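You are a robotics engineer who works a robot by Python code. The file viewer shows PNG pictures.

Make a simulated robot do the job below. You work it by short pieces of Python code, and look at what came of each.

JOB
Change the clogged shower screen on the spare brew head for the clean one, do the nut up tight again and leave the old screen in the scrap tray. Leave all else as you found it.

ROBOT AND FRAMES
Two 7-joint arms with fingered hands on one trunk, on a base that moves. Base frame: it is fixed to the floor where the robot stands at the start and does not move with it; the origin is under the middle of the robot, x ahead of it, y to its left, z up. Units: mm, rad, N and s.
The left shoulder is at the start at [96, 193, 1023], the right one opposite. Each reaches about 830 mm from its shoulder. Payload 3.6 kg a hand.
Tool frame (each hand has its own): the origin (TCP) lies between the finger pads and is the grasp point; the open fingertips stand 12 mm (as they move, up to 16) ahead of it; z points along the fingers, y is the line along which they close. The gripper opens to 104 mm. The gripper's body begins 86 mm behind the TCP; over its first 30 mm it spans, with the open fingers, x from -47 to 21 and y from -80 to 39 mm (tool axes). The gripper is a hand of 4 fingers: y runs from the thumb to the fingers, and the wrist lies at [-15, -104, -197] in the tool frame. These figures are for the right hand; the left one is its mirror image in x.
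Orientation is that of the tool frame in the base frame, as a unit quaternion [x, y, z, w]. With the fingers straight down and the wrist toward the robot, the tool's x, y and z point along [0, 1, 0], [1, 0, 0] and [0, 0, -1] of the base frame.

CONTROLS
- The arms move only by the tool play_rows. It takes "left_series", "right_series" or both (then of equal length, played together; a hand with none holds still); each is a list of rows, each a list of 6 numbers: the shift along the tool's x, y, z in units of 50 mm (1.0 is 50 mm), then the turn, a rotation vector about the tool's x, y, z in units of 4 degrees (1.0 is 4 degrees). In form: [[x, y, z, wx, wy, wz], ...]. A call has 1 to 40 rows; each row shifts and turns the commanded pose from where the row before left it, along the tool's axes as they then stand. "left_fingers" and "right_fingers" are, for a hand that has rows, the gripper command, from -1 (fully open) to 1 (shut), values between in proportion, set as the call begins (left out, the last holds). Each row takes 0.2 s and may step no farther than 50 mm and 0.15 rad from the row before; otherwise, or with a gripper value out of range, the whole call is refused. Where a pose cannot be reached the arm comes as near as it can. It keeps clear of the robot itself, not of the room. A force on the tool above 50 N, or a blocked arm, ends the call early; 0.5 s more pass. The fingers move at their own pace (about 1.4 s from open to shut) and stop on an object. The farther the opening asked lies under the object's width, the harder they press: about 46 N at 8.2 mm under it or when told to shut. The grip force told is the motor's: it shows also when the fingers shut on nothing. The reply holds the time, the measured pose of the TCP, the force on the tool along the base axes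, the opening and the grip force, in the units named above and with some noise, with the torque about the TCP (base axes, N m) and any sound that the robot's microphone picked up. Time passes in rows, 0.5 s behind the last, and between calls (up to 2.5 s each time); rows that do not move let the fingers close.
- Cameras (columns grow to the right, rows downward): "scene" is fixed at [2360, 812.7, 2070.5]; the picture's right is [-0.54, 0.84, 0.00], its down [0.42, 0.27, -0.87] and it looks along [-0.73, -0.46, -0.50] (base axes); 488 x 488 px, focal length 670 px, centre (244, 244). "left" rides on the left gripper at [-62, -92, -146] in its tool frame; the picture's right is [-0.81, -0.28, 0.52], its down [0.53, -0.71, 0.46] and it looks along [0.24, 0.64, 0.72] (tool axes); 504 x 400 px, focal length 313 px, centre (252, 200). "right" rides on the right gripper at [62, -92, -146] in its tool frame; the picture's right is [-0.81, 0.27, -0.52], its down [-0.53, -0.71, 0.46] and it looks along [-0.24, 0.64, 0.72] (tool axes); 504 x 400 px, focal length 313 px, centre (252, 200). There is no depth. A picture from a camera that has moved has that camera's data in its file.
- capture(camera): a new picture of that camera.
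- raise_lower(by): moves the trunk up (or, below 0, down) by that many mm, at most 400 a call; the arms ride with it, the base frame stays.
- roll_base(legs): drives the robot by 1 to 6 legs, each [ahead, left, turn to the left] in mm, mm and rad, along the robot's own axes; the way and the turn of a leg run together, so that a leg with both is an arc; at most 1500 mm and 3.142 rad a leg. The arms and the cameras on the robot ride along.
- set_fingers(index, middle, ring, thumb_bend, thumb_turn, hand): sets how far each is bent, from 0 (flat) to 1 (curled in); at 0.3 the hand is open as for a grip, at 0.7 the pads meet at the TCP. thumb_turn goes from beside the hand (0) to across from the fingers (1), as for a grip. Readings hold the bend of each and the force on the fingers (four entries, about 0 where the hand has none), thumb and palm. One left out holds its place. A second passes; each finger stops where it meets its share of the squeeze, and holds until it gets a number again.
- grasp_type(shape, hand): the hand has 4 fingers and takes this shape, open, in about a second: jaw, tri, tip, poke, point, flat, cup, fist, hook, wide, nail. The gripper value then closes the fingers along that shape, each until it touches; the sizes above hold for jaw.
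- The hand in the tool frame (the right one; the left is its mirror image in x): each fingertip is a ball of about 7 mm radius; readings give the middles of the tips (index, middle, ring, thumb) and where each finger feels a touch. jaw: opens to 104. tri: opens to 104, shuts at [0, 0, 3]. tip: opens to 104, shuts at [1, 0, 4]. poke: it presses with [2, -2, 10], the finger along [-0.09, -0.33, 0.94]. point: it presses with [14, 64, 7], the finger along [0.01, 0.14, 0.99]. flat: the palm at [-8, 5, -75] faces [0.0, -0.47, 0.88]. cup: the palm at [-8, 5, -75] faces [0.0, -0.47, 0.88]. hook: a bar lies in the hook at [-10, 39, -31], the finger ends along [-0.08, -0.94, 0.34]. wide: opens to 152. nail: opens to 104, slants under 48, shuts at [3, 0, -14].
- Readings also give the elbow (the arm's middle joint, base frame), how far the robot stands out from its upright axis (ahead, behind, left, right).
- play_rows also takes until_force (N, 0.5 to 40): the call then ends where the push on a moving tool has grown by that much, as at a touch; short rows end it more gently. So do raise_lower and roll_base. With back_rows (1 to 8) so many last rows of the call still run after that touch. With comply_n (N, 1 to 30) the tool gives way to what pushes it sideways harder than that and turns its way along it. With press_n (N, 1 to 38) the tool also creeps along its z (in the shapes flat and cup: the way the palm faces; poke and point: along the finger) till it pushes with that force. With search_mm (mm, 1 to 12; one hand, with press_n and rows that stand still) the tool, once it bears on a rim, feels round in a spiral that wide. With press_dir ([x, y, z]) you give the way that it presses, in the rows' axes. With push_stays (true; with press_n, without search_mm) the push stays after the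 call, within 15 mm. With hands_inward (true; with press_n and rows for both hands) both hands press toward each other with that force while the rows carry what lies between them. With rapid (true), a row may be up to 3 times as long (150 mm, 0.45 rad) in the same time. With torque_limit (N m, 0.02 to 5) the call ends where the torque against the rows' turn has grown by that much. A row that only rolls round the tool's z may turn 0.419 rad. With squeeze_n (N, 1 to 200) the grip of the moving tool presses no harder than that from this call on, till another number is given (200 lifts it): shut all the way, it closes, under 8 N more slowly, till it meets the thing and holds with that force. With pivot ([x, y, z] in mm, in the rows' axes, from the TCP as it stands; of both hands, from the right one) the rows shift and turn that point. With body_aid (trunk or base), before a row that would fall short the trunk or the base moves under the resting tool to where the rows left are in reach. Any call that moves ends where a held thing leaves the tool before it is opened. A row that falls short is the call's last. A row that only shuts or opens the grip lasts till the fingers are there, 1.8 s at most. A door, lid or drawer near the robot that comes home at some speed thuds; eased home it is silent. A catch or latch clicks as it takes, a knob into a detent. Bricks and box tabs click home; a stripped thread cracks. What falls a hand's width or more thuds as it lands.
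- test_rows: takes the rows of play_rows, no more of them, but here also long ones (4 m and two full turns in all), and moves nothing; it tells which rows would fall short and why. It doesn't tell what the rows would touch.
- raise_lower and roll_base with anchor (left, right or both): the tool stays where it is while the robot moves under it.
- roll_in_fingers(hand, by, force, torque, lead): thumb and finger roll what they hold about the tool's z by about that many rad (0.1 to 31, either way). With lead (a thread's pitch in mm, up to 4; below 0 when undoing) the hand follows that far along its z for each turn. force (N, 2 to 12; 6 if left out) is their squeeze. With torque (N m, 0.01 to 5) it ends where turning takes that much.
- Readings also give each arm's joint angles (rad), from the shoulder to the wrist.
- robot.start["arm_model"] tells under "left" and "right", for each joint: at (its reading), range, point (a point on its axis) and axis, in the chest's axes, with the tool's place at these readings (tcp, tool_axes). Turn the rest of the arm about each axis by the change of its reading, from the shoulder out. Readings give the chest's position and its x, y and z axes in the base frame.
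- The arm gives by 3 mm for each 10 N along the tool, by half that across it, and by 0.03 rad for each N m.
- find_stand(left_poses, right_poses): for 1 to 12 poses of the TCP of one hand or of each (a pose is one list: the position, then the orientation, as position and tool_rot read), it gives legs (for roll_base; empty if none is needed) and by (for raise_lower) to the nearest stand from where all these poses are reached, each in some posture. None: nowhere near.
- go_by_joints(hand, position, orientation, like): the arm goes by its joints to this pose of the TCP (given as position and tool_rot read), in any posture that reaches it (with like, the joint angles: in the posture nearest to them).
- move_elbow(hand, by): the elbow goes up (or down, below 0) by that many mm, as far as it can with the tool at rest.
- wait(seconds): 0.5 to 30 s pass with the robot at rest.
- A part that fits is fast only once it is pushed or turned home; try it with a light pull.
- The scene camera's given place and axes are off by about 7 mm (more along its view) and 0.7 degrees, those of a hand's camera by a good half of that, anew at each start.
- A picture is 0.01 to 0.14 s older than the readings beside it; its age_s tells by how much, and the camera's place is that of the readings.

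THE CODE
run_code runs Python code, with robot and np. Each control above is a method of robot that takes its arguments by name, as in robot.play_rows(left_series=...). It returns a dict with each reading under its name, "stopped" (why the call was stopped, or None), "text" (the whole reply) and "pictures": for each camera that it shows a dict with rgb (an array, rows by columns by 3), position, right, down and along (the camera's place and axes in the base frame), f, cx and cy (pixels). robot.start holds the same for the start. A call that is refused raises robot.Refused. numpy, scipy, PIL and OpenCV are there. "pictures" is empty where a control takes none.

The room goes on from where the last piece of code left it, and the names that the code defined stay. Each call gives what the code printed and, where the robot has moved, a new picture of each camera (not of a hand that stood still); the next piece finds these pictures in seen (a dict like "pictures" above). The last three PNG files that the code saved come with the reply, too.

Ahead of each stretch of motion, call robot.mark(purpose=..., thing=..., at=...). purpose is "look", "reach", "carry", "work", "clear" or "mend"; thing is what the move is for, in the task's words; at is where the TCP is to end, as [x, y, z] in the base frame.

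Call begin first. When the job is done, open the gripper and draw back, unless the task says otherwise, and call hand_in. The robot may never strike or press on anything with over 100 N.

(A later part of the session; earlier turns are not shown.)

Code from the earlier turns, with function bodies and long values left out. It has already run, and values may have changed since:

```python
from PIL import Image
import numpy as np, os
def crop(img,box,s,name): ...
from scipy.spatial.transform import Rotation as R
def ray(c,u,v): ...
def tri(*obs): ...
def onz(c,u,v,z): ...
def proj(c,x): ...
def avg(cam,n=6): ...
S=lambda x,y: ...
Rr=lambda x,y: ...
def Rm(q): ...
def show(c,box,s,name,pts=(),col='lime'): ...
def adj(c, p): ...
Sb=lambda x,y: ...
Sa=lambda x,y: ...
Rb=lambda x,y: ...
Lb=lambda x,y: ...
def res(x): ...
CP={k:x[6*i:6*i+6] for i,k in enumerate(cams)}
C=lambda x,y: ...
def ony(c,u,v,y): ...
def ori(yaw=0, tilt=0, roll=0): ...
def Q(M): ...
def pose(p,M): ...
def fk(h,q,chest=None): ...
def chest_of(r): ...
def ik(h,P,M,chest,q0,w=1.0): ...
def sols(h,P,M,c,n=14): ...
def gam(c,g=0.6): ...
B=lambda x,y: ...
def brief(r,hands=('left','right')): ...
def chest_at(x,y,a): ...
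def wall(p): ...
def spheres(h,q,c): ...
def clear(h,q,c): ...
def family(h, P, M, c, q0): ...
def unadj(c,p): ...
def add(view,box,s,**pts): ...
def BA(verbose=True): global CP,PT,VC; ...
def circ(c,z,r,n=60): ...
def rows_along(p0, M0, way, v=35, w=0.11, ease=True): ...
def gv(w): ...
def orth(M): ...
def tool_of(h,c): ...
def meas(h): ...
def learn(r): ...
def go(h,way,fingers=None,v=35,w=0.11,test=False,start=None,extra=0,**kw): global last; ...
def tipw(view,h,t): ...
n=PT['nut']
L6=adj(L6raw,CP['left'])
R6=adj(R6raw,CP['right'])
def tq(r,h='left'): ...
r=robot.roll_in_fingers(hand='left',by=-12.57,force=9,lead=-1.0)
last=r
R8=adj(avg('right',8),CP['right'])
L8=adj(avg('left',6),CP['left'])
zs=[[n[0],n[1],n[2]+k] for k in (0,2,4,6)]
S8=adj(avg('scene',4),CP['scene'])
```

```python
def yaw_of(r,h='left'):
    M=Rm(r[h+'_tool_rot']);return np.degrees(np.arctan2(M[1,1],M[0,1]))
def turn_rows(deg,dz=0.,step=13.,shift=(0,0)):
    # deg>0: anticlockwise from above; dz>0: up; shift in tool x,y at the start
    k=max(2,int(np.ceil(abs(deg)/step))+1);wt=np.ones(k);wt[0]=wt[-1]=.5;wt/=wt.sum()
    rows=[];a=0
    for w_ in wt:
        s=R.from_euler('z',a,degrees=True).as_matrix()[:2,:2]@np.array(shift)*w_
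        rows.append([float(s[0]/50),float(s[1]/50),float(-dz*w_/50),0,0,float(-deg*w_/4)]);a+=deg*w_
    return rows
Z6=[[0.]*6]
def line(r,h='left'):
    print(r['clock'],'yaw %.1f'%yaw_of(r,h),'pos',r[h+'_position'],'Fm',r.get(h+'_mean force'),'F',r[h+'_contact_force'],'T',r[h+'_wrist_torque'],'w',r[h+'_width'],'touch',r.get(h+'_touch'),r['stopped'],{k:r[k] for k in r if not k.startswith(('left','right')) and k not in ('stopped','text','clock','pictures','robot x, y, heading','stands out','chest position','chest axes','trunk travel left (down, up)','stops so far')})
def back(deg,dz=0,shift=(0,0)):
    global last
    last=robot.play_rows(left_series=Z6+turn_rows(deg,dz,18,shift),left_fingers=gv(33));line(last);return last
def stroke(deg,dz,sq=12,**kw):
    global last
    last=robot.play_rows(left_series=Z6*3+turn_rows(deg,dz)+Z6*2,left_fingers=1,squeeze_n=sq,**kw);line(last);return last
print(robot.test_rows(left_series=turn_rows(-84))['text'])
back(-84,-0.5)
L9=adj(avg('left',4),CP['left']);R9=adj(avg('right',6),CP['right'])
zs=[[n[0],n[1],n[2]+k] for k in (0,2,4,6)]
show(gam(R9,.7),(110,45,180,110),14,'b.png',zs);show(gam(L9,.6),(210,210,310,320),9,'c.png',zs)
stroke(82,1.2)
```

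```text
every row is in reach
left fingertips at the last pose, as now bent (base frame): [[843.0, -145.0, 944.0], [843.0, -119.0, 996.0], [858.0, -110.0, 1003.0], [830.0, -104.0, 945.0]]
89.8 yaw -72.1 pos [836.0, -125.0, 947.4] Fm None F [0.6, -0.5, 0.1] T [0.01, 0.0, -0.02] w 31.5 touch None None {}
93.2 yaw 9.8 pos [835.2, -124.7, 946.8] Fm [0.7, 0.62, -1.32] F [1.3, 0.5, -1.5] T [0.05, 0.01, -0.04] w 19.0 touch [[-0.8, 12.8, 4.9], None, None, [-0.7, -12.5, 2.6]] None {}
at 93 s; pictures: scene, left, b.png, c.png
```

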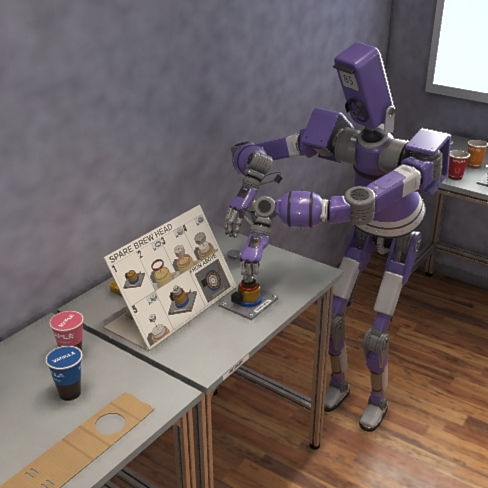

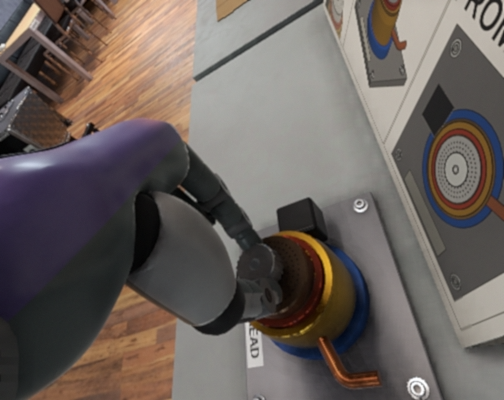

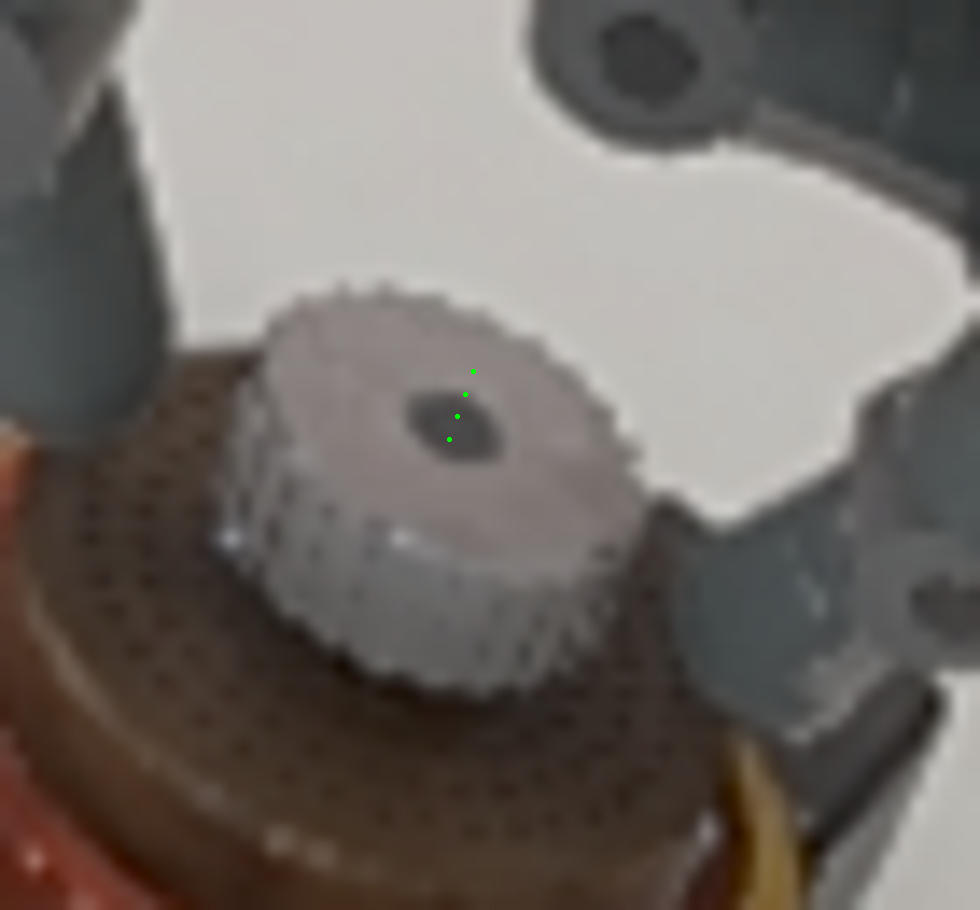

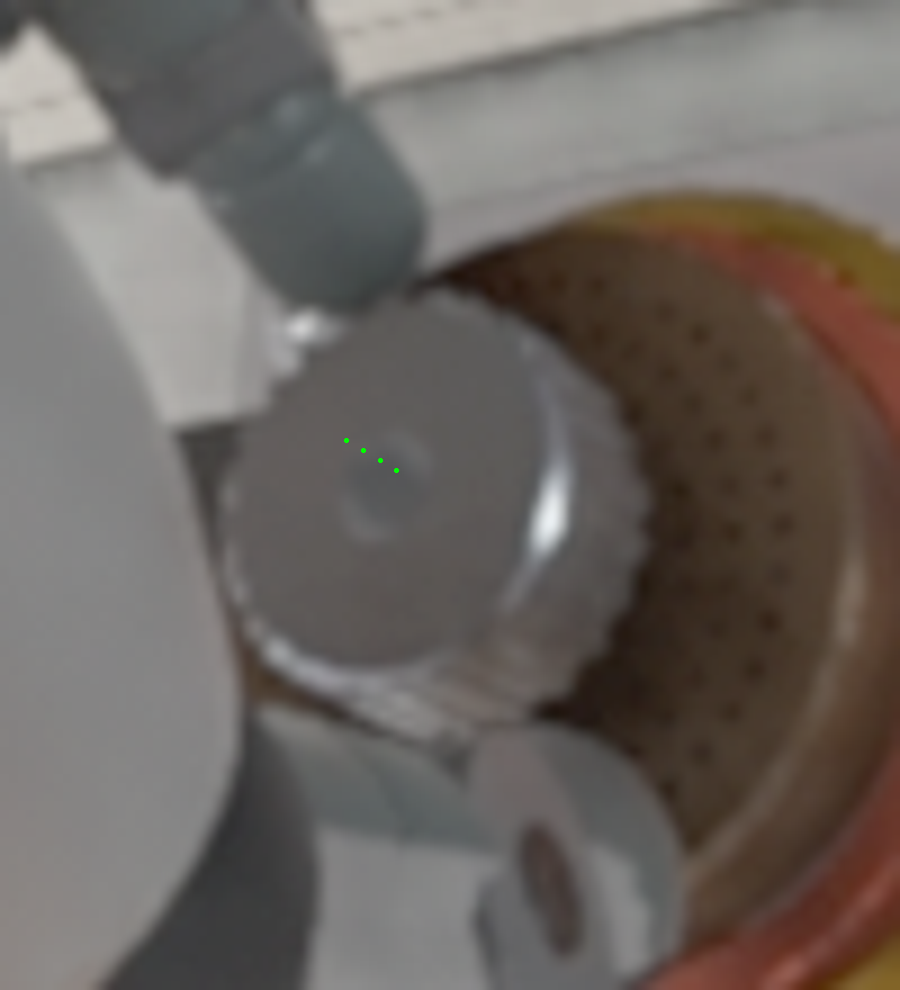

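```python
import cv2
from scipy import ndimage as ndi
def gray(c): return c['rgb'].astype(np.float32).mean(2)
def reg(a,b,box):
    x0,y0,x1,y1=box;W=np.eye(2,3,dtype=np.float32)
    W[0,2]=x0;W[1,2]=y0
    cc,W=cv2.findTransformECC(np.ascontiguousarray(a[y0:y1,x0:x1]),b,W,cv2.MOTION_TRANSLATION,(3,100,1e-5),None,3)
    return W[:,2]-[x0,y0]
def hole(c,u,v,rad=4.5):
    g=cv2.resize(gray(c),None,fx=4,fy=4,interpolation=cv2.INTER_CUBIC);yy,xx=np.mgrid[:g.shape[0],:g.shape[1]];xx=(xx+.5)/4;yy=(yy+.5)/4
    for i in range(5):
        m=(xx-u)**2+(yy-v)**2<rad**2;bg=np.percentile(g[m],75);w=np.clip((bg-g)-0.25*(bg-g[m].min()),0,None)*m
        u,v=(w*xx).sum()/w.sum(),(w*yy).sum()/w.sum()
    return np.array([u,v])
REF=R6;h0=hole(R6,142.3,76);dz1=proj(R6,n+[0,0,1])-proj(R6,n);print(h0,dz1)
lasth=h0.copy()
def rise(c):
    global lasth
    d=reg(gray(REF),gray(c),(90,110,170,178));h=hole(c,*lasth);lasth=h
    e=h-d-h0;return round(float(e@dz1/(dz1@dz1)),2),(e-dz1*(e@dz1)/(dz1@dz1)).round(2)
print(rise(R9))
TOT=24+340+82
for i in range(4):
    back(-82,-1.0)
    c=adj(avg('right',4),CP['right']);print('   rise',rise(c),'after',TOT)
    r=stroke(82,1.3);TOT+=82
    if r['stopped'] or r['left_mean force'][2]>-0.6: break
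show(gam(c,.7),(110,45,180,110),14,'b.png',zs)
```

```text
[142.54592934  75.89868899] [ 0.27649245 -0.80522228]
(0.72, array([-0.13, -0.04]))
96.0 yaw -72.4 pos [835.3, -123.6, 948.6] Fm None F [0.6, 0.0, -0.2] T [-0.05, -0.01, 0.01] w 35.0 touch None None {}
   rise (0.83, array([-0.11, -0.04])) after 446
99.6 yaw 10.0 pos [837.3, -124.7, 948.6] Fm [-0.46, -0.86, 0.02] F [-1.4, -0.9, 0.8] T [-0.01, -0.06, 0.0] w 18.9 touch [[0.2, 11.3, 3.8], None, None, [-1.9, -13.1, 3.3]] None {}
at 100 s; pictures: scene, b.png
```

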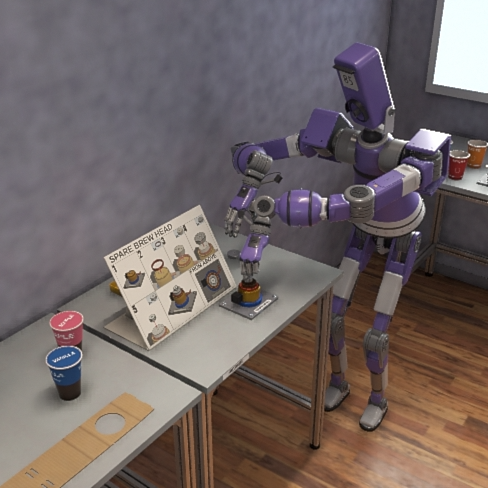

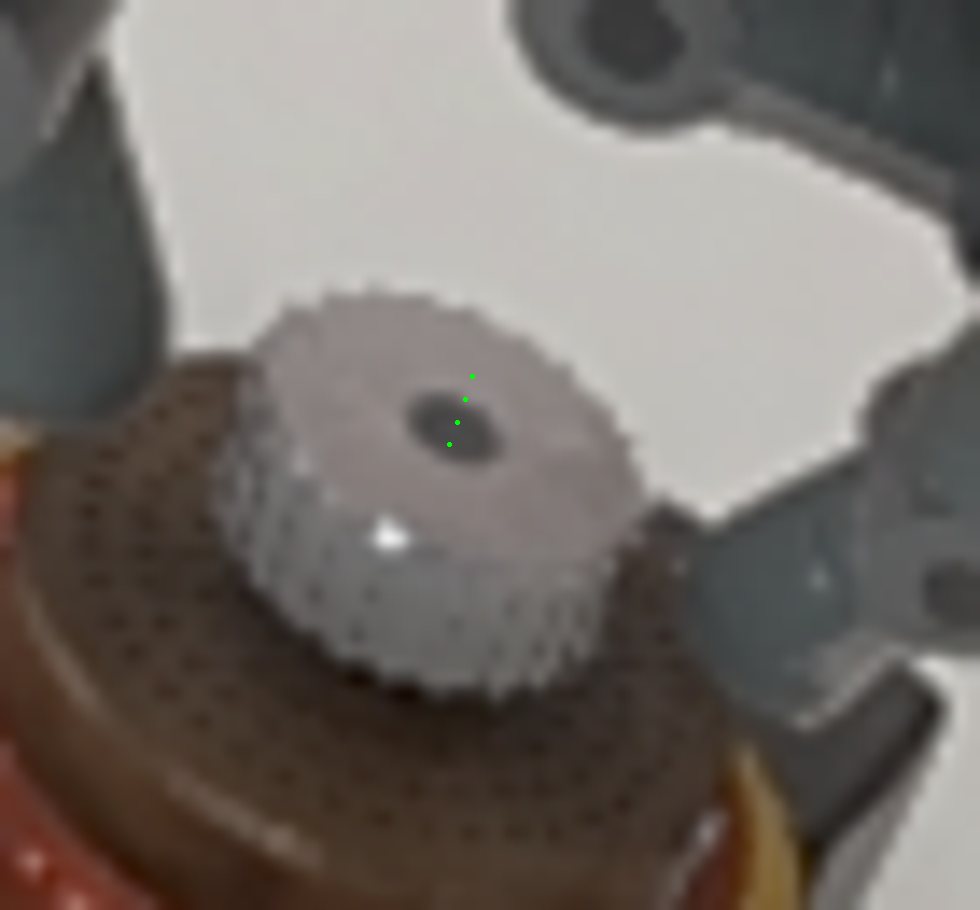

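```python
r=robot.play_rows(left_series=[[0,0,-0.02,0,0,0]]*2+Z6*2,until_force=3);line(r);last=r
```

```text
100.8 yaw 9.8 pos [837.2, -124.9, 948.9] Fm None F [-0.9, -0.5, -1.0] T [0.01, 0.0, -0.05] w 18.8 touch [[0.2, 11.6, 4.6], None, None, [-0.8, -13.7, 2.6]] stopped in row 3 (left hand): the force on the tool changed by as much as was asked; the commanded pose now lies on the row's line, as far along as the tool got {'stopped in row 3 (left hand)': "the force on the tool changed by as much as was asked; the commanded pose now lies on the row's line, as far along as the tool got"}
at 101 s; pictures: scene
```

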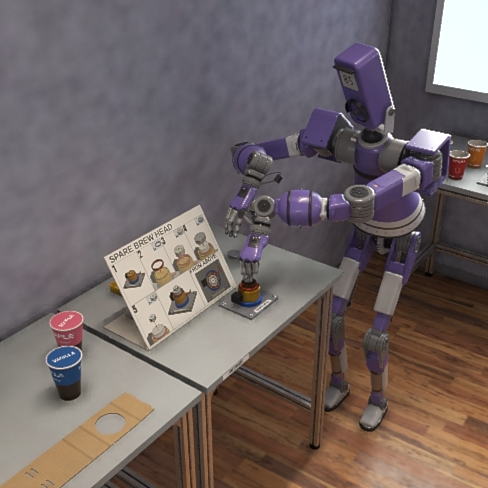

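```python
def undo(nmax,first_dz):
    global TOT
    dz=first_dz
    for i in range(nmax):
        back(-82,dz)
        c=adj(avg('right',4),CP['right']);rs=rise(c);print('   rise',rs,'after',TOT)
        r=stroke(82,2.3);TOT+=82;dz=-2.14
        if r['stopped'] or r['left_mean force'][2]>-0.8 or np.hypot(*r['left_mean force'][:2])>5: break
    show(gam(c,.7),(110,45,180,110),14,'b.png',zs)
undo(6,-1.8)
```

```text
103.5 yaw -72.1 pos [836.0, -124.7, 947.8] Fm None F [0.2, -0.5, 0.7] T [-0.01, 0.04, 0.0] w 30.9 touch None None {}
   rise (1.06, array([0.01, 0.  ])) after 528
106.9 yaw 10.0 pos [836.8, -125.5, 948.4] Fm [0.83, 0.03, -2.16] F [0.6, 0.0, -3.0] T [0.06, -0.03, 0.01] w 18.4 touch [[1.4, 11.3, 3.9], None, None, [-2.2, -14.0, 3.2]] None {}
109.7 yaw -72.1 pos [836.4, -125.2, 946.9] Fm None F [0.0, -0.3, 0.5] T [0.0, 0.01, 0.01] w 36.1 touch None None {}
   rise (1.24, array([-0.03, -0.01])) after 610
113.3 yaw 10.0 pos [836.2, -124.8, 949.1] Fm [-2.64, -1.08, -3.43] F [-4.0, -0.9, -3.4] T [0.03, 0.0, -0.01] w 22.9 touch [[0.7, 13.8, 2.8], None, None, [-2.0, -13.3, 3.4]] None {}
116.8 yaw -72.3 pos [836.0, -125.0, 947.2] Fm None F [0.7, -1.0, 0.3] T [-0.01, -0.01, 0.01] w 34.0 touch None None {}
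   rise (1.54, array([-0.1 , -0.03])) after 692
120.0 yaw 9.7 pos [835.7, -125.3, 948.5] Fm [-4.21, 1.67, -2.15] F [-4.7, 1.7, -1.9] T [0.01, 0.06, -0.03] w 20.7 touch [[-1.1, 12.0, 3.4], None, None, [1.2, -13.0, 2.4]] None {}
123.6 yaw -72.3 pos [835.6, -125.4, 948.8] Fm None F [-0.4, 0.8, 0.2] T [-0.02, 0.01, -0.01] w 30.7 touch None None {}
   rise (1.75, array([-0.23, -0.08])) after 774
127.0 yaw 10.0 pos [837.2, -124.4, 949.0] Fm [1.81, -1.29, -3.5] F [1.7, -3.0, -3.8] T [-0.02, 0.0, 0.01] w 17.8 touch [[-0.5, 10.4, 3.8], None, None, [0.0, -13.1, 2.8]] None {}
130.5 yaw -72.3 pos [836.5, -125.3, 948.5] Fm None F [0.0, 0.0, 0.0] T [-0.03, 0.0, 0.0] w 34.1 touch None None {}
   rise (2.01, array([-0.16, -0.06])) after 856
134.7 yaw 9.5 pos [835.4, -124.3, 949.6] Fm [-0.61, 0.31, -0.64] F [-0.3, 0.2, -1.7] T [0.02, 0.02, 0.0] w 18.3 touch [[0.1, 11.4, 3.8], None, None, [-0.9, -13.0, 2.5]] None {}
at 135 s; pictures: scene, b.png
```

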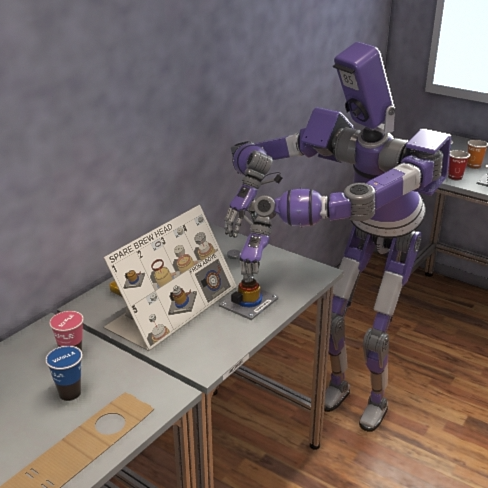

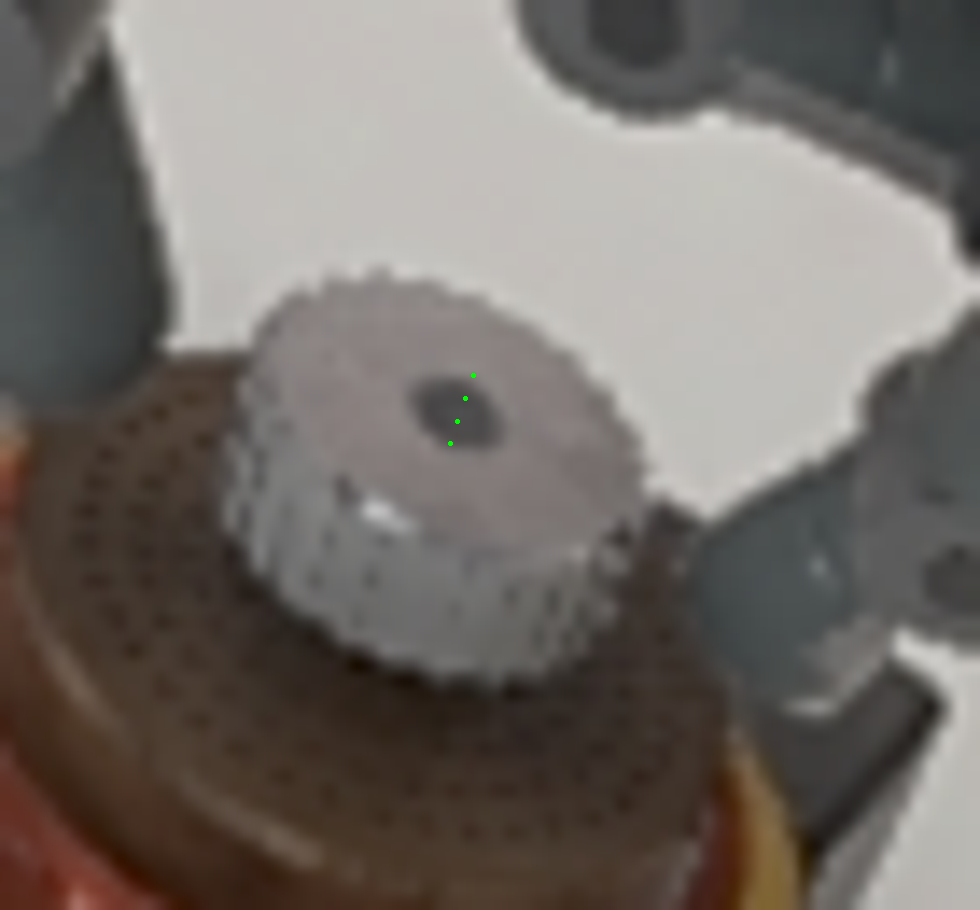

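```python
def pulltest():
    global last
    r=robot.play_rows(left_series=[[0,0,-0.025,0,0,0]]*2+Z6*2,until_force=2.5);last=r
    print('   pull:',r['left_position'],r['left_contact_force'],r.get('left_mean force'),bool(r['stopped']))
    return (not r['stopped']) and r['left_mean force'][2]>-1.0
RS=2.25
def undo(nmax):
    global TOT,RS
    for i in range(nmax):
        z=last['left_position'][2];fz=min(0,(last.get('left_mean force') or last['left_contact_force'])[2])
        dz=np.clip((946.2+RS)-(z-0.35*fz),-3,-0.8)
        back(-82,dz)
        c=adj(avg('right',4),CP['right']);rs=rise(c);print('   rise',rs,'after',TOT);RS=rs[0]+.23
        show(gam(c,.7),(110,45,180,110),14,'b.png',zs)
        r=stroke(82,2.5);TOT+=82
        if r['stopped'] or np.hypot(*r['left_mean force'][:2])>6: return 'odd'
        if r['left_mean force'][2]>-1.1 and pulltest(): return 'free'
    return 'on'
print('free' if pulltest() else undo(6))
```

```text
pull: [835.6, -124.4, 949.4] [-0.6, 0.0, 0.1] None True
138.4 yaw -72.4 pos [837.3, -124.5, 949.5] Fm None F [-0.3, 0.2, 0.1] T [-0.03, 0.0, 0.01] w 31.9 touch None None {}
   rise (2.19, array([-0.16, -0.05])) after 938
141.8 yaw 9.4 pos [835.2, -122.1, 950.4] Fm [-4.78, 3.77, -1.76] F [-5.5, 4.5, -1.6] T [0.03, 0.03, -0.05] w 20.9 touch [[-2.4, 11.5, 3.5], None, None, [-0.9, -13.1, 4.0]] None {}
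odd
at 142 s; pictures: scene, b.png
```

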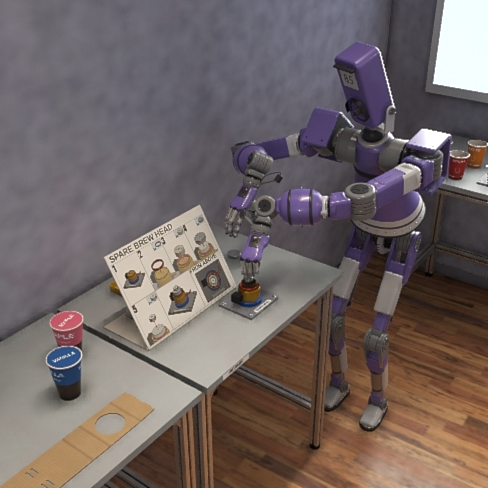

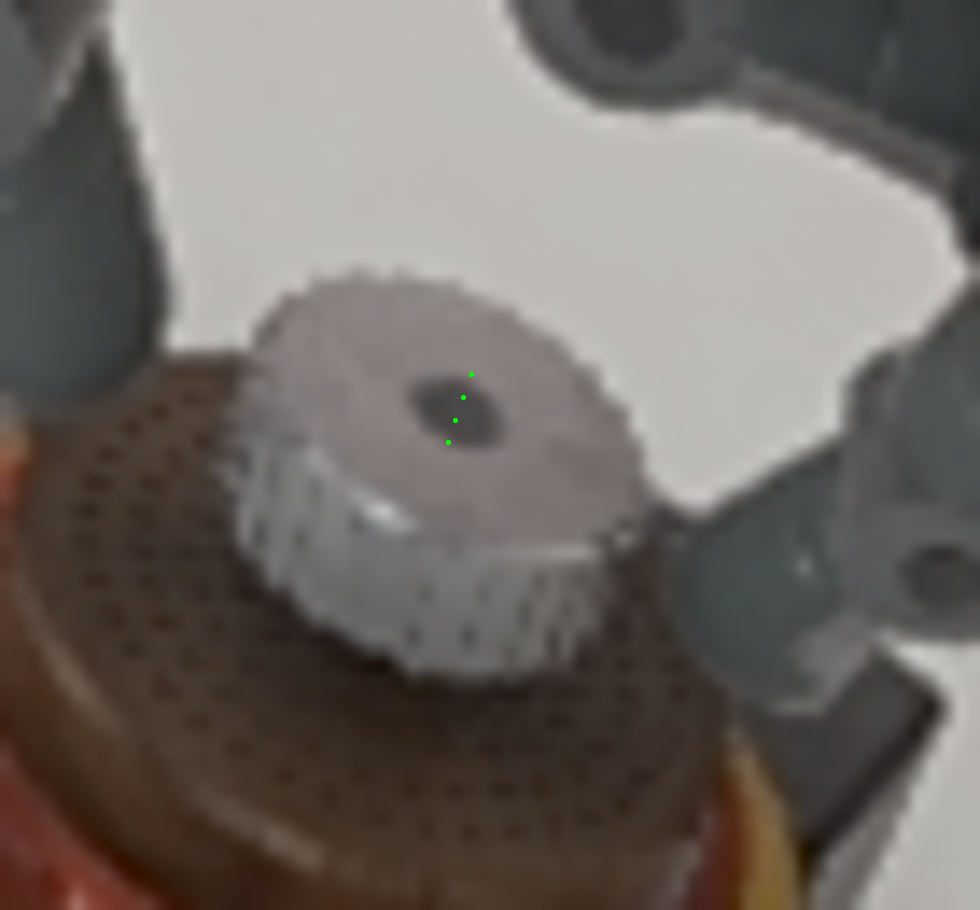

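```python
AX=np.array([835.7,-124.4]);BK=[np.array([837.3,-124.5,949.5])]
def tool_shift(sb,yaw):
    return tuple(ori(yaw).T@np.array([sb[0],sb[1],0]))[:2]
def undo(nmax):
    global TOT,RS
    for i in range(nmax):
        e=AX-BK[-1][:2];e=e*0.6 if np.linalg.norm(e)>0.8 else e*0
        dz=np.clip(-2.27+0.5*((946.2+RS-0.23)-BK[-1][2]),-3.2,-1.4)
        if last['stopped']: dz=-1.2
        r=back(-82,dz,tool_shift(e,10));BK.append(np.array(r['left_position']))
        c=adj(avg('right',4),CP['right']);rs=rise(c);print('   rise',rs,'after',TOT);RS=rs[0]+.23
        show(gam(c,.7),(110,45,180,110),14,'b.png',zs)
        r=stroke(82,2.5);TOT+=82
        if r['stopped'] or np.hypot(*r['left_mean force'][:2])>8: return 'odd'
        if r['left_mean force'][2]>-1.1 and pulltest(): return 'free'
    return 'on'
print(undo(7))
```

```text
146.0 yaw -72.4 pos [836.9, -124.0, 945.9] Fm None F [0.3, 0.2, -0.1] T [0.0, 0.0, -0.01] w 35.3 touch None None {}
   rise (2.33, array([-0.16, -0.05])) after 1020
149.8 yaw 9.8 pos [834.6, -124.5, 947.4] Fm [-2.87, -1.08, -3.23] F [-2.9, -1.5, -2.9] T [0.0, -0.02, -0.02] w 21.7 touch [[-1.1, 12.4, 4.0], None, None, [0.1, -12.3, 3.3]] None {}
153.4 yaw -72.4 pos [835.6, -124.1, 949.8] Fm None F [0.1, -0.4, -0.5] T [0.01, -0.02, -0.01] w 34.1 touch None None {}
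   rise (2.53, array([-0.04, -0.01])) after 1102
156.9 yaw 9.7 pos [834.7, -124.2, 950.4] Fm [-2.65, -2.54, -3.91] F [-2.3, -3.2, -3.9] T [0.03, -0.01, 0.01] w 19.1 touch [[0.0, 12.8, 4.1], None, None, [-1.6, -11.4, 2.8]] None {}
160.4 yaw -72.8 pos [834.8, -124.4, 948.7] Fm None F [0.1, -0.5, -0.5] T [0.0, 0.02, 0.01] w 32.6 touch None None {}
   rise (2.91, array([-0.09, -0.03])) after 1184
163.6 yaw 9.7 pos [835.3, -124.7, 950.6] Fm [0.23, -2.87, -4.17] F [0.4, -3.2, -4.9] T [0.01, -0.04, -0.06] w 17.1 touch [[-0.6, 12.9, 4.1], None, None, [-0.9, -10.7, 2.2]] None {}
167.1 yaw -72.8 pos [835.5, -123.7, 950.2] Fm None F [-0.4, 0.6, -0.2] T [0.0, -0.01, -0.01] w 29.0 touch None None {}
   rise (3.14, array([-0.08, -0.03])) after 1266
170.5 yaw 9.2 pos [835.5, -125.2, 951.5] Fm [-0.93, -0.64, -3.18] F [-0.7, -0.8, -4.3] T [0.0, 0.01, -0.03] w 21.5 touch [[1.2, 13.0, 4.6], None, None, [-1.3, -11.5, 3.1]] None {}
173.4 yaw -72.5 pos [835.8, -124.5, 950.7] Fm None F [-0.5, 1.1, -0.5] T [0.0, 0.03, 0.0] w 33.2 touch None None {}
   rise (3.27, array([0.02, 0.01])) after 1348
177.1 yaw 9.5 pos [836.1, -123.5, 950.7] Fm [-1.78, -1.31, -3.24] F [-1.5, -1.5, -3.8] T [0.02, 0.01, -0.01] w 20.3 touch [[0.2, 13.0, 3.9], None, None, [-2.6, -12.8, 2.7]] None {}
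180.8 yaw -72.5 pos [837.1, -123.4, 948.9] Fm None F [0.0, 0.7, 0.7] T [-0.05, -0.03, 0.02] w 32.8 touch None None {}
   rise (3.5, array([-0.05, -0.02])) after 1430
184.3 yaw 9.7 pos [835.5, -123.8, 950.9] Fm [-1.07, 1.02, -5.2] F [-1.8, 0.8, -4.7] T [0.02, -0.03, -0.05] w 17.9 touch [[-0.6, 12.1, 4.8], None, None, [0.1, -13.0, 3.1]] None {}
187.9 yaw -72.6 pos [832.5, -124.1, 951.1] Fm None F [0.4, 0.5, -0.3] T [-0.01, 0.01, 0.0] w 32.5 touch None None {}
   rise (3.83, array([-0.06, -0.02])) after 1512
191.0 yaw 9.5 pos [835.1, -124.8, 952.9] Fm [1.57, -3.35, -1.51] F [2.0, -3.9, -2.2] T [-0.01, -0.04, -0.04] w 16.4 touch [[-0.4, 12.7, 5.1], None, None, [-0.7, -11.9, 3.3]] None {}
on
at 191 s; pictures: scene, left, b.png
```

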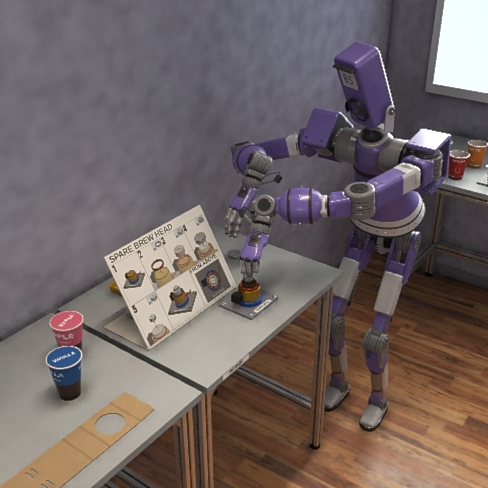

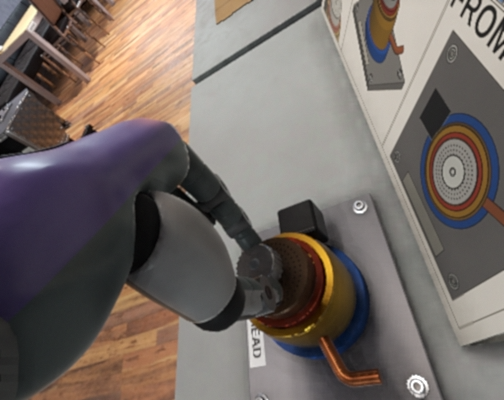

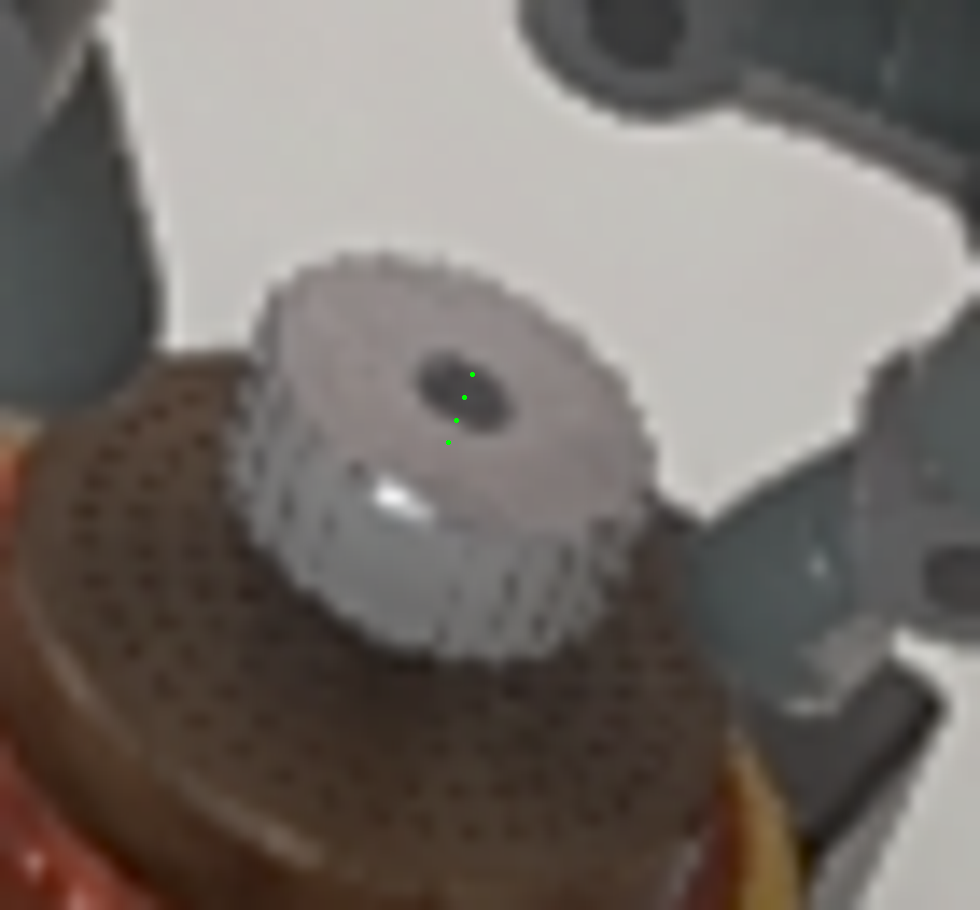

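```python
def undo(nmax):
    global TOT,RS
    for i in range(nmax):
        e=(AX-np.mean(BK[-2:],0)[:2])*0.3
        dz=np.clip(-2.27+0.25*((946.6+RS-0.23)-BK[-1][2]),-3.0,-1.6)
        if last['stopped']: dz=-1.2
        r=back(-82,dz,tool_shift(e,10));BK.append(np.array(r['left_position']))
        c=adj(avg('right',4),CP['right']);rs=rise(c);print('   rise',rs,'after',TOT);RS=rs[0]+.23
        show(gam(c,.7),(110,45,180,110),14,'b.png',zs)
        if np.linalg.norm(rs[1])>0.6: return 'nut sits off axis'
        r=stroke(82,2.5);TOT+=82
        if r['stopped'] or np.hypot(*r['left_mean force'][:2])>8: return 'odd'
        if r['left_mean force'][2]>-1.1 and pulltest(): return 'free'
    return 'on'
print(undo(7))
```

```text
194.1 yaw -72.8 pos [835.7, -124.0, 951.2] Fm None F [-0.1, -0.5, -0.8] T [0.01, 0.0, 0.03] w 31.7 touch None None {}
   rise (4.03, array([-0.02, -0.01])) after 1594
197.6 yaw 9.4 pos [833.9, -124.8, 951.8] Fm [0.79, -0.9, -5.06] F [0.9, -2.5, -5.5] T [0.01, 0.0, -0.05] w 16.9 touch [[0.2, 11.9, 4.6], None, None, [-1.2, -12.2, 3.0]] None {}
201.4 yaw -72.9 pos [835.6, -125.7, 950.3] Fm None F [0.7, 0.5, -0.3] T [-0.05, 0.0, -0.01] w 33.8 touch None None {}
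   rise (4.22, array([-0.02, -0.01])) after 1676
204.5 yaw 9.4 pos [835.3, -125.6, 952.5] Fm [-1.4, 0.57, -4.97] F [-1.9, 0.0, -5.0] T [0.02, 0.05, -0.04] w 18.7 touch [[-0.9, 12.8, 4.2], None, None, [-1.2, -12.3, 3.7]] None {}
208.1 yaw -72.5 pos [835.0, -125.0, 952.8] Fm None F [-0.5, 0.6, 0.3] T [0.01, -0.03, -0.02] w 31.5 touch None None {}
   rise (4.5, array([-0.14, -0.05])) after 1758
211.4 yaw 9.6 pos [835.1, -125.9, 952.5] Fm [-1.38, 0.03, -4.51] F [-2.2, -0.3, -4.6] T [0.01, -0.04, -0.03] w 18.5 touch [[0.9, 12.1, 4.5], None, None, [-2.6, -12.8, 2.4]] None {}
214.7 yaw -72.9 pos [835.6, -124.8, 951.7] Fm None F [0.4, 0.1, -0.4] T [0.0, 0.01, 0.01] w 30.2 touch None None {}
   rise (4.72, array([-0.07, -0.02])) after 1840
218.4 yaw 9.6 pos [835.7, -124.2, 954.7] Fm [-0.07, 0.02, -0.72] F [-0.1, 0.4, -1.1] T [0.0, -0.01, 0.01] w 20.9 touch [[0.4, 12.6, 4.5], None, None, [-2.5, -11.6, 2.8]] None {}
   pull: [836.0, -125.0, 958.5] [-0.2, -0.4, -0.5] [-0.16, -0.08, -0.58] False
free
at 219 s; pictures: scene, left, b.png
```

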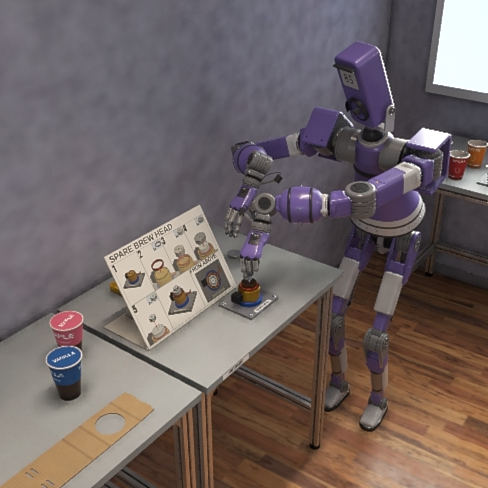

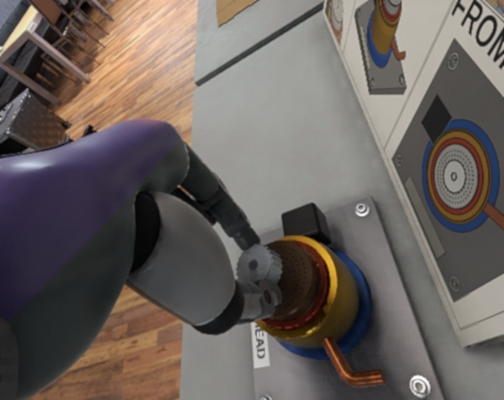

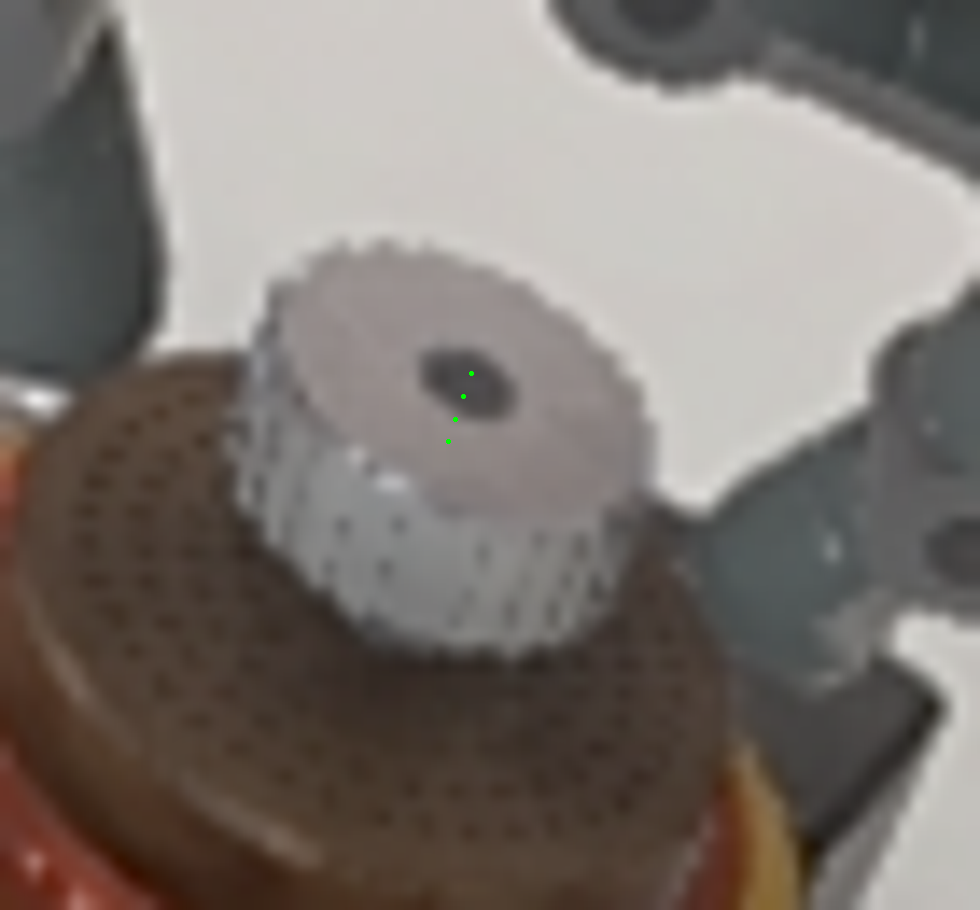

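```python
LFREE_raw=avg('left',6);RFREE_raw=avg('right',6);FREE=dict(last);FREEpose=meas('left');print(FREEpose)
p0,M0=FREEpose
LW=np.array([890,15,985.]);MLW=ori(-58)
way=[(p0+[0,0,14],M0),(p0+[3,6,34],ori(5)),([862,-55,995],ori(-25)),(LW,MLW)]
print(go('left',way,test=True))
robot.mark(purpose='carry',thing='nut',at=LW.tolist())
go('left',way,v=22,start=(p0,M0))
L10raw=avg('left',8);R10raw=avg('right',8);L10=adj(L10raw,CP['left']);R10=adj(R10raw,CP['right'])
show(gam(R10,.7),(95,50,195,140),11,'a.png',[[n[0],n[1],z] for z in (932,937,942)])
u,v=proj(L10,[n[0],n[1],925]).astype(int);show(gam(L10,.7),(u-55,v-45,u+55,v+55),10,'b.png',[[n[0],n[1],z] for z in (932,937,942)]);print(u,v)
```

```text
(array([ 836.77310968, -125.74906707,  958.65811629]), array([[-0.16354825,  0.9865295 , -0.00339213],
       [ 0.9865317 ,  0.16353735, -0.00327712],
       [-0.00267823, -0.00388241, -0.99998888]]))
every row is in reach
left fingertips at the last pose, as now bent (base frame): [[898.0, 2.0, 981.0], [896.0, 22.0, 1043.0], [908.0, 33.0, 1050.0], [879.0, 32.0, 982.0]]
stopped: None clock 222.8
left pos [889.3, 17.3, 983.9] yaw -57.8 z [-0.002  0.001 -1.   ] F [-0.8, -0.2, -0.8] T [0.01, -0.03, 0.0] w 20.5 g 5.1
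   q [1.803, 0.321, -1.361, 0.993, 1.552, -0.995, -0.337] elbow [612.9, 280.7, 1175.2] ff [5.1, 0.1, 0.0, 0.0, 5.1, 0.0] tips [[-0.2, 17.3, 4.2], [8.8, -2.0, -58.2], [25.6, -5.0, -65.2], [-0.2, -18.2, 2.6]]
base [235.9, 46.7, -0.078] out [711.0, 260.0, 337.0, 550.0] chest [272.7, 44.3, 1230.5] [0.9176, -0.0699, -0.3913] [-452.0, 84.0]
left joints allow a turn about the tool's z of : [0.349, -1.92]
stops so far : 1
382 116
at 223 s; pictures: scene, left, a.png, b.png
```

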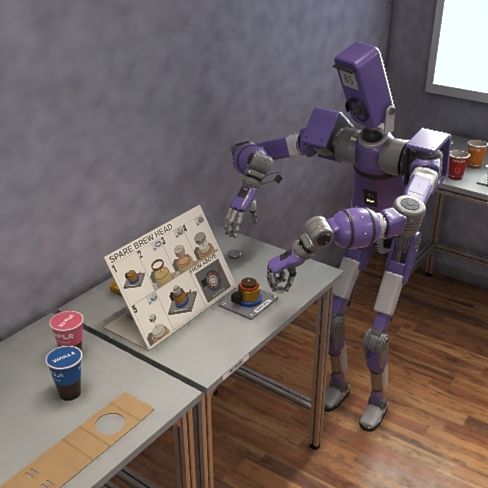

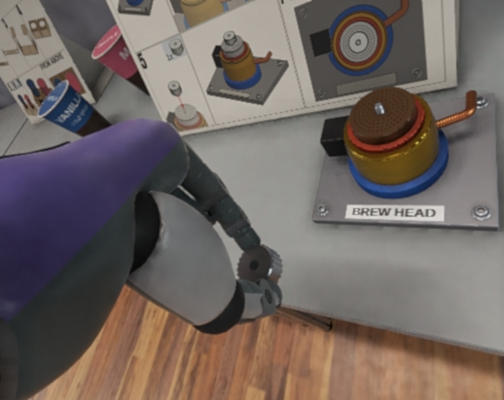

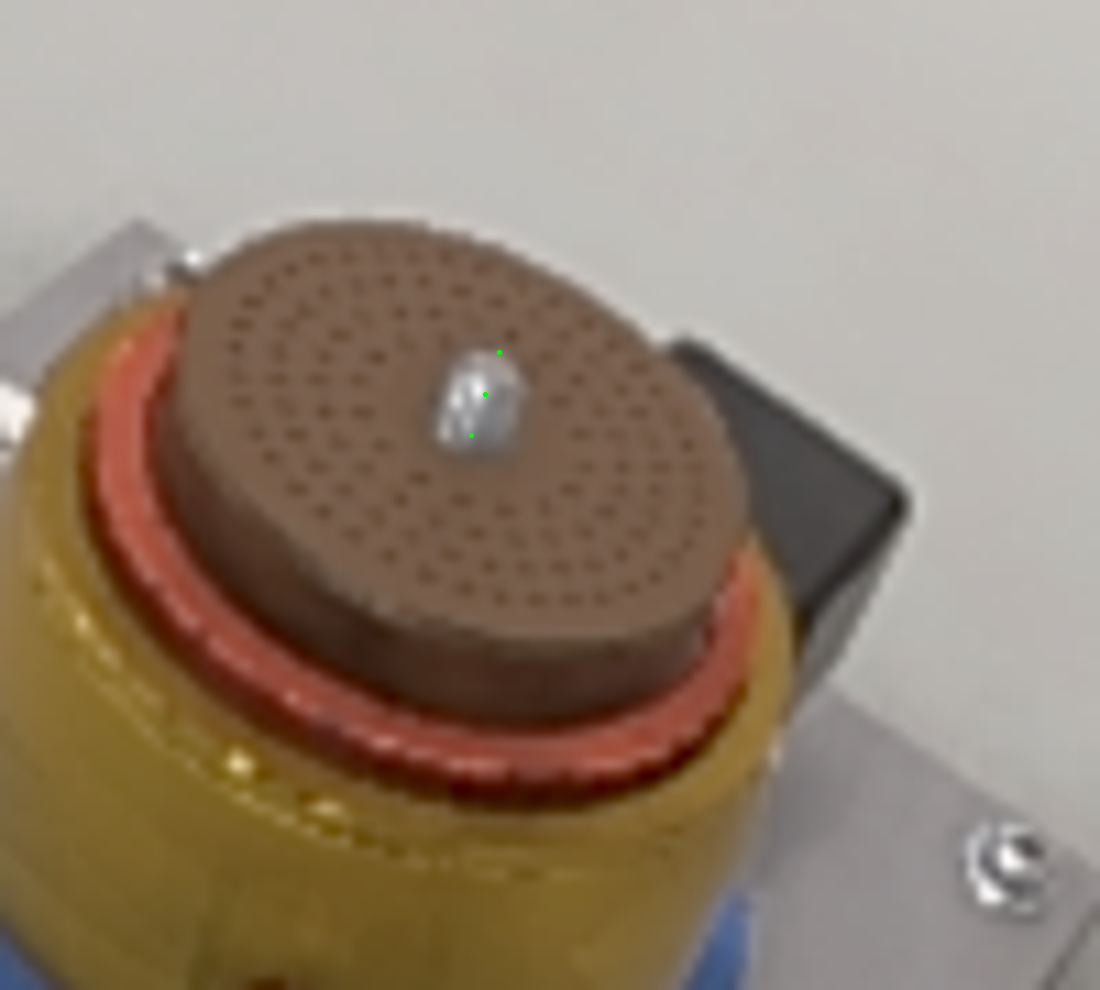

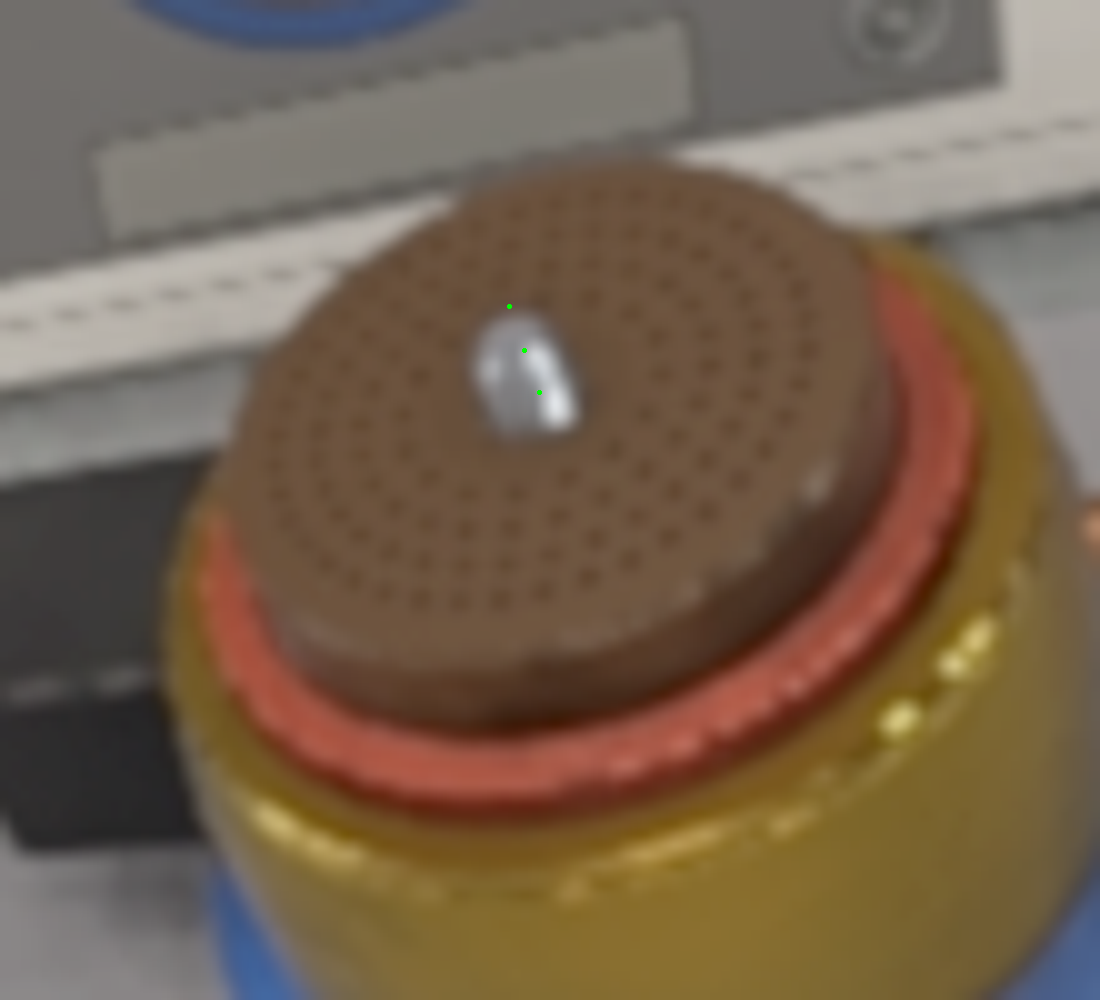

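```python
print(FREE['left_grasp_force'],FREE['left_finger forces'])
a=gam(adj(LFREE_raw,CP['left']),.7);b=gam(L10,.7)
im=np.hstack([a['rgb'][225:320,215:305],b['rgb'][225:320,215:305]]);Image.fromarray(im).resize((1260,665),Image.BICUBIC).save('c.png')
st_tip=tri((R10,95+488/11,50+378/11),(L10,327+512/10,71+348/10));print(st_tip)
c0=st_tip[0]
pts=circ(c0,931.5,23.7,40)+circ(c0,920.5,23.7,40)
pts2=circ(c0,918.5,27.5,40)
show(gam(R10,.7),(95,50,195,140),11,'a.png',pts+pts2);show(gam(L10,.7),(327,71,437,171),10,'b.png',pts+pts2)
```

```text
5.1 [5.3, 0.1, 0.0, 0.0, 5.3, 0.0]
(array([ 836.2, -123.8,  938.1]), [0.0, 0.0])
at 223 s; pictures: c.png, a.png, b.png
```

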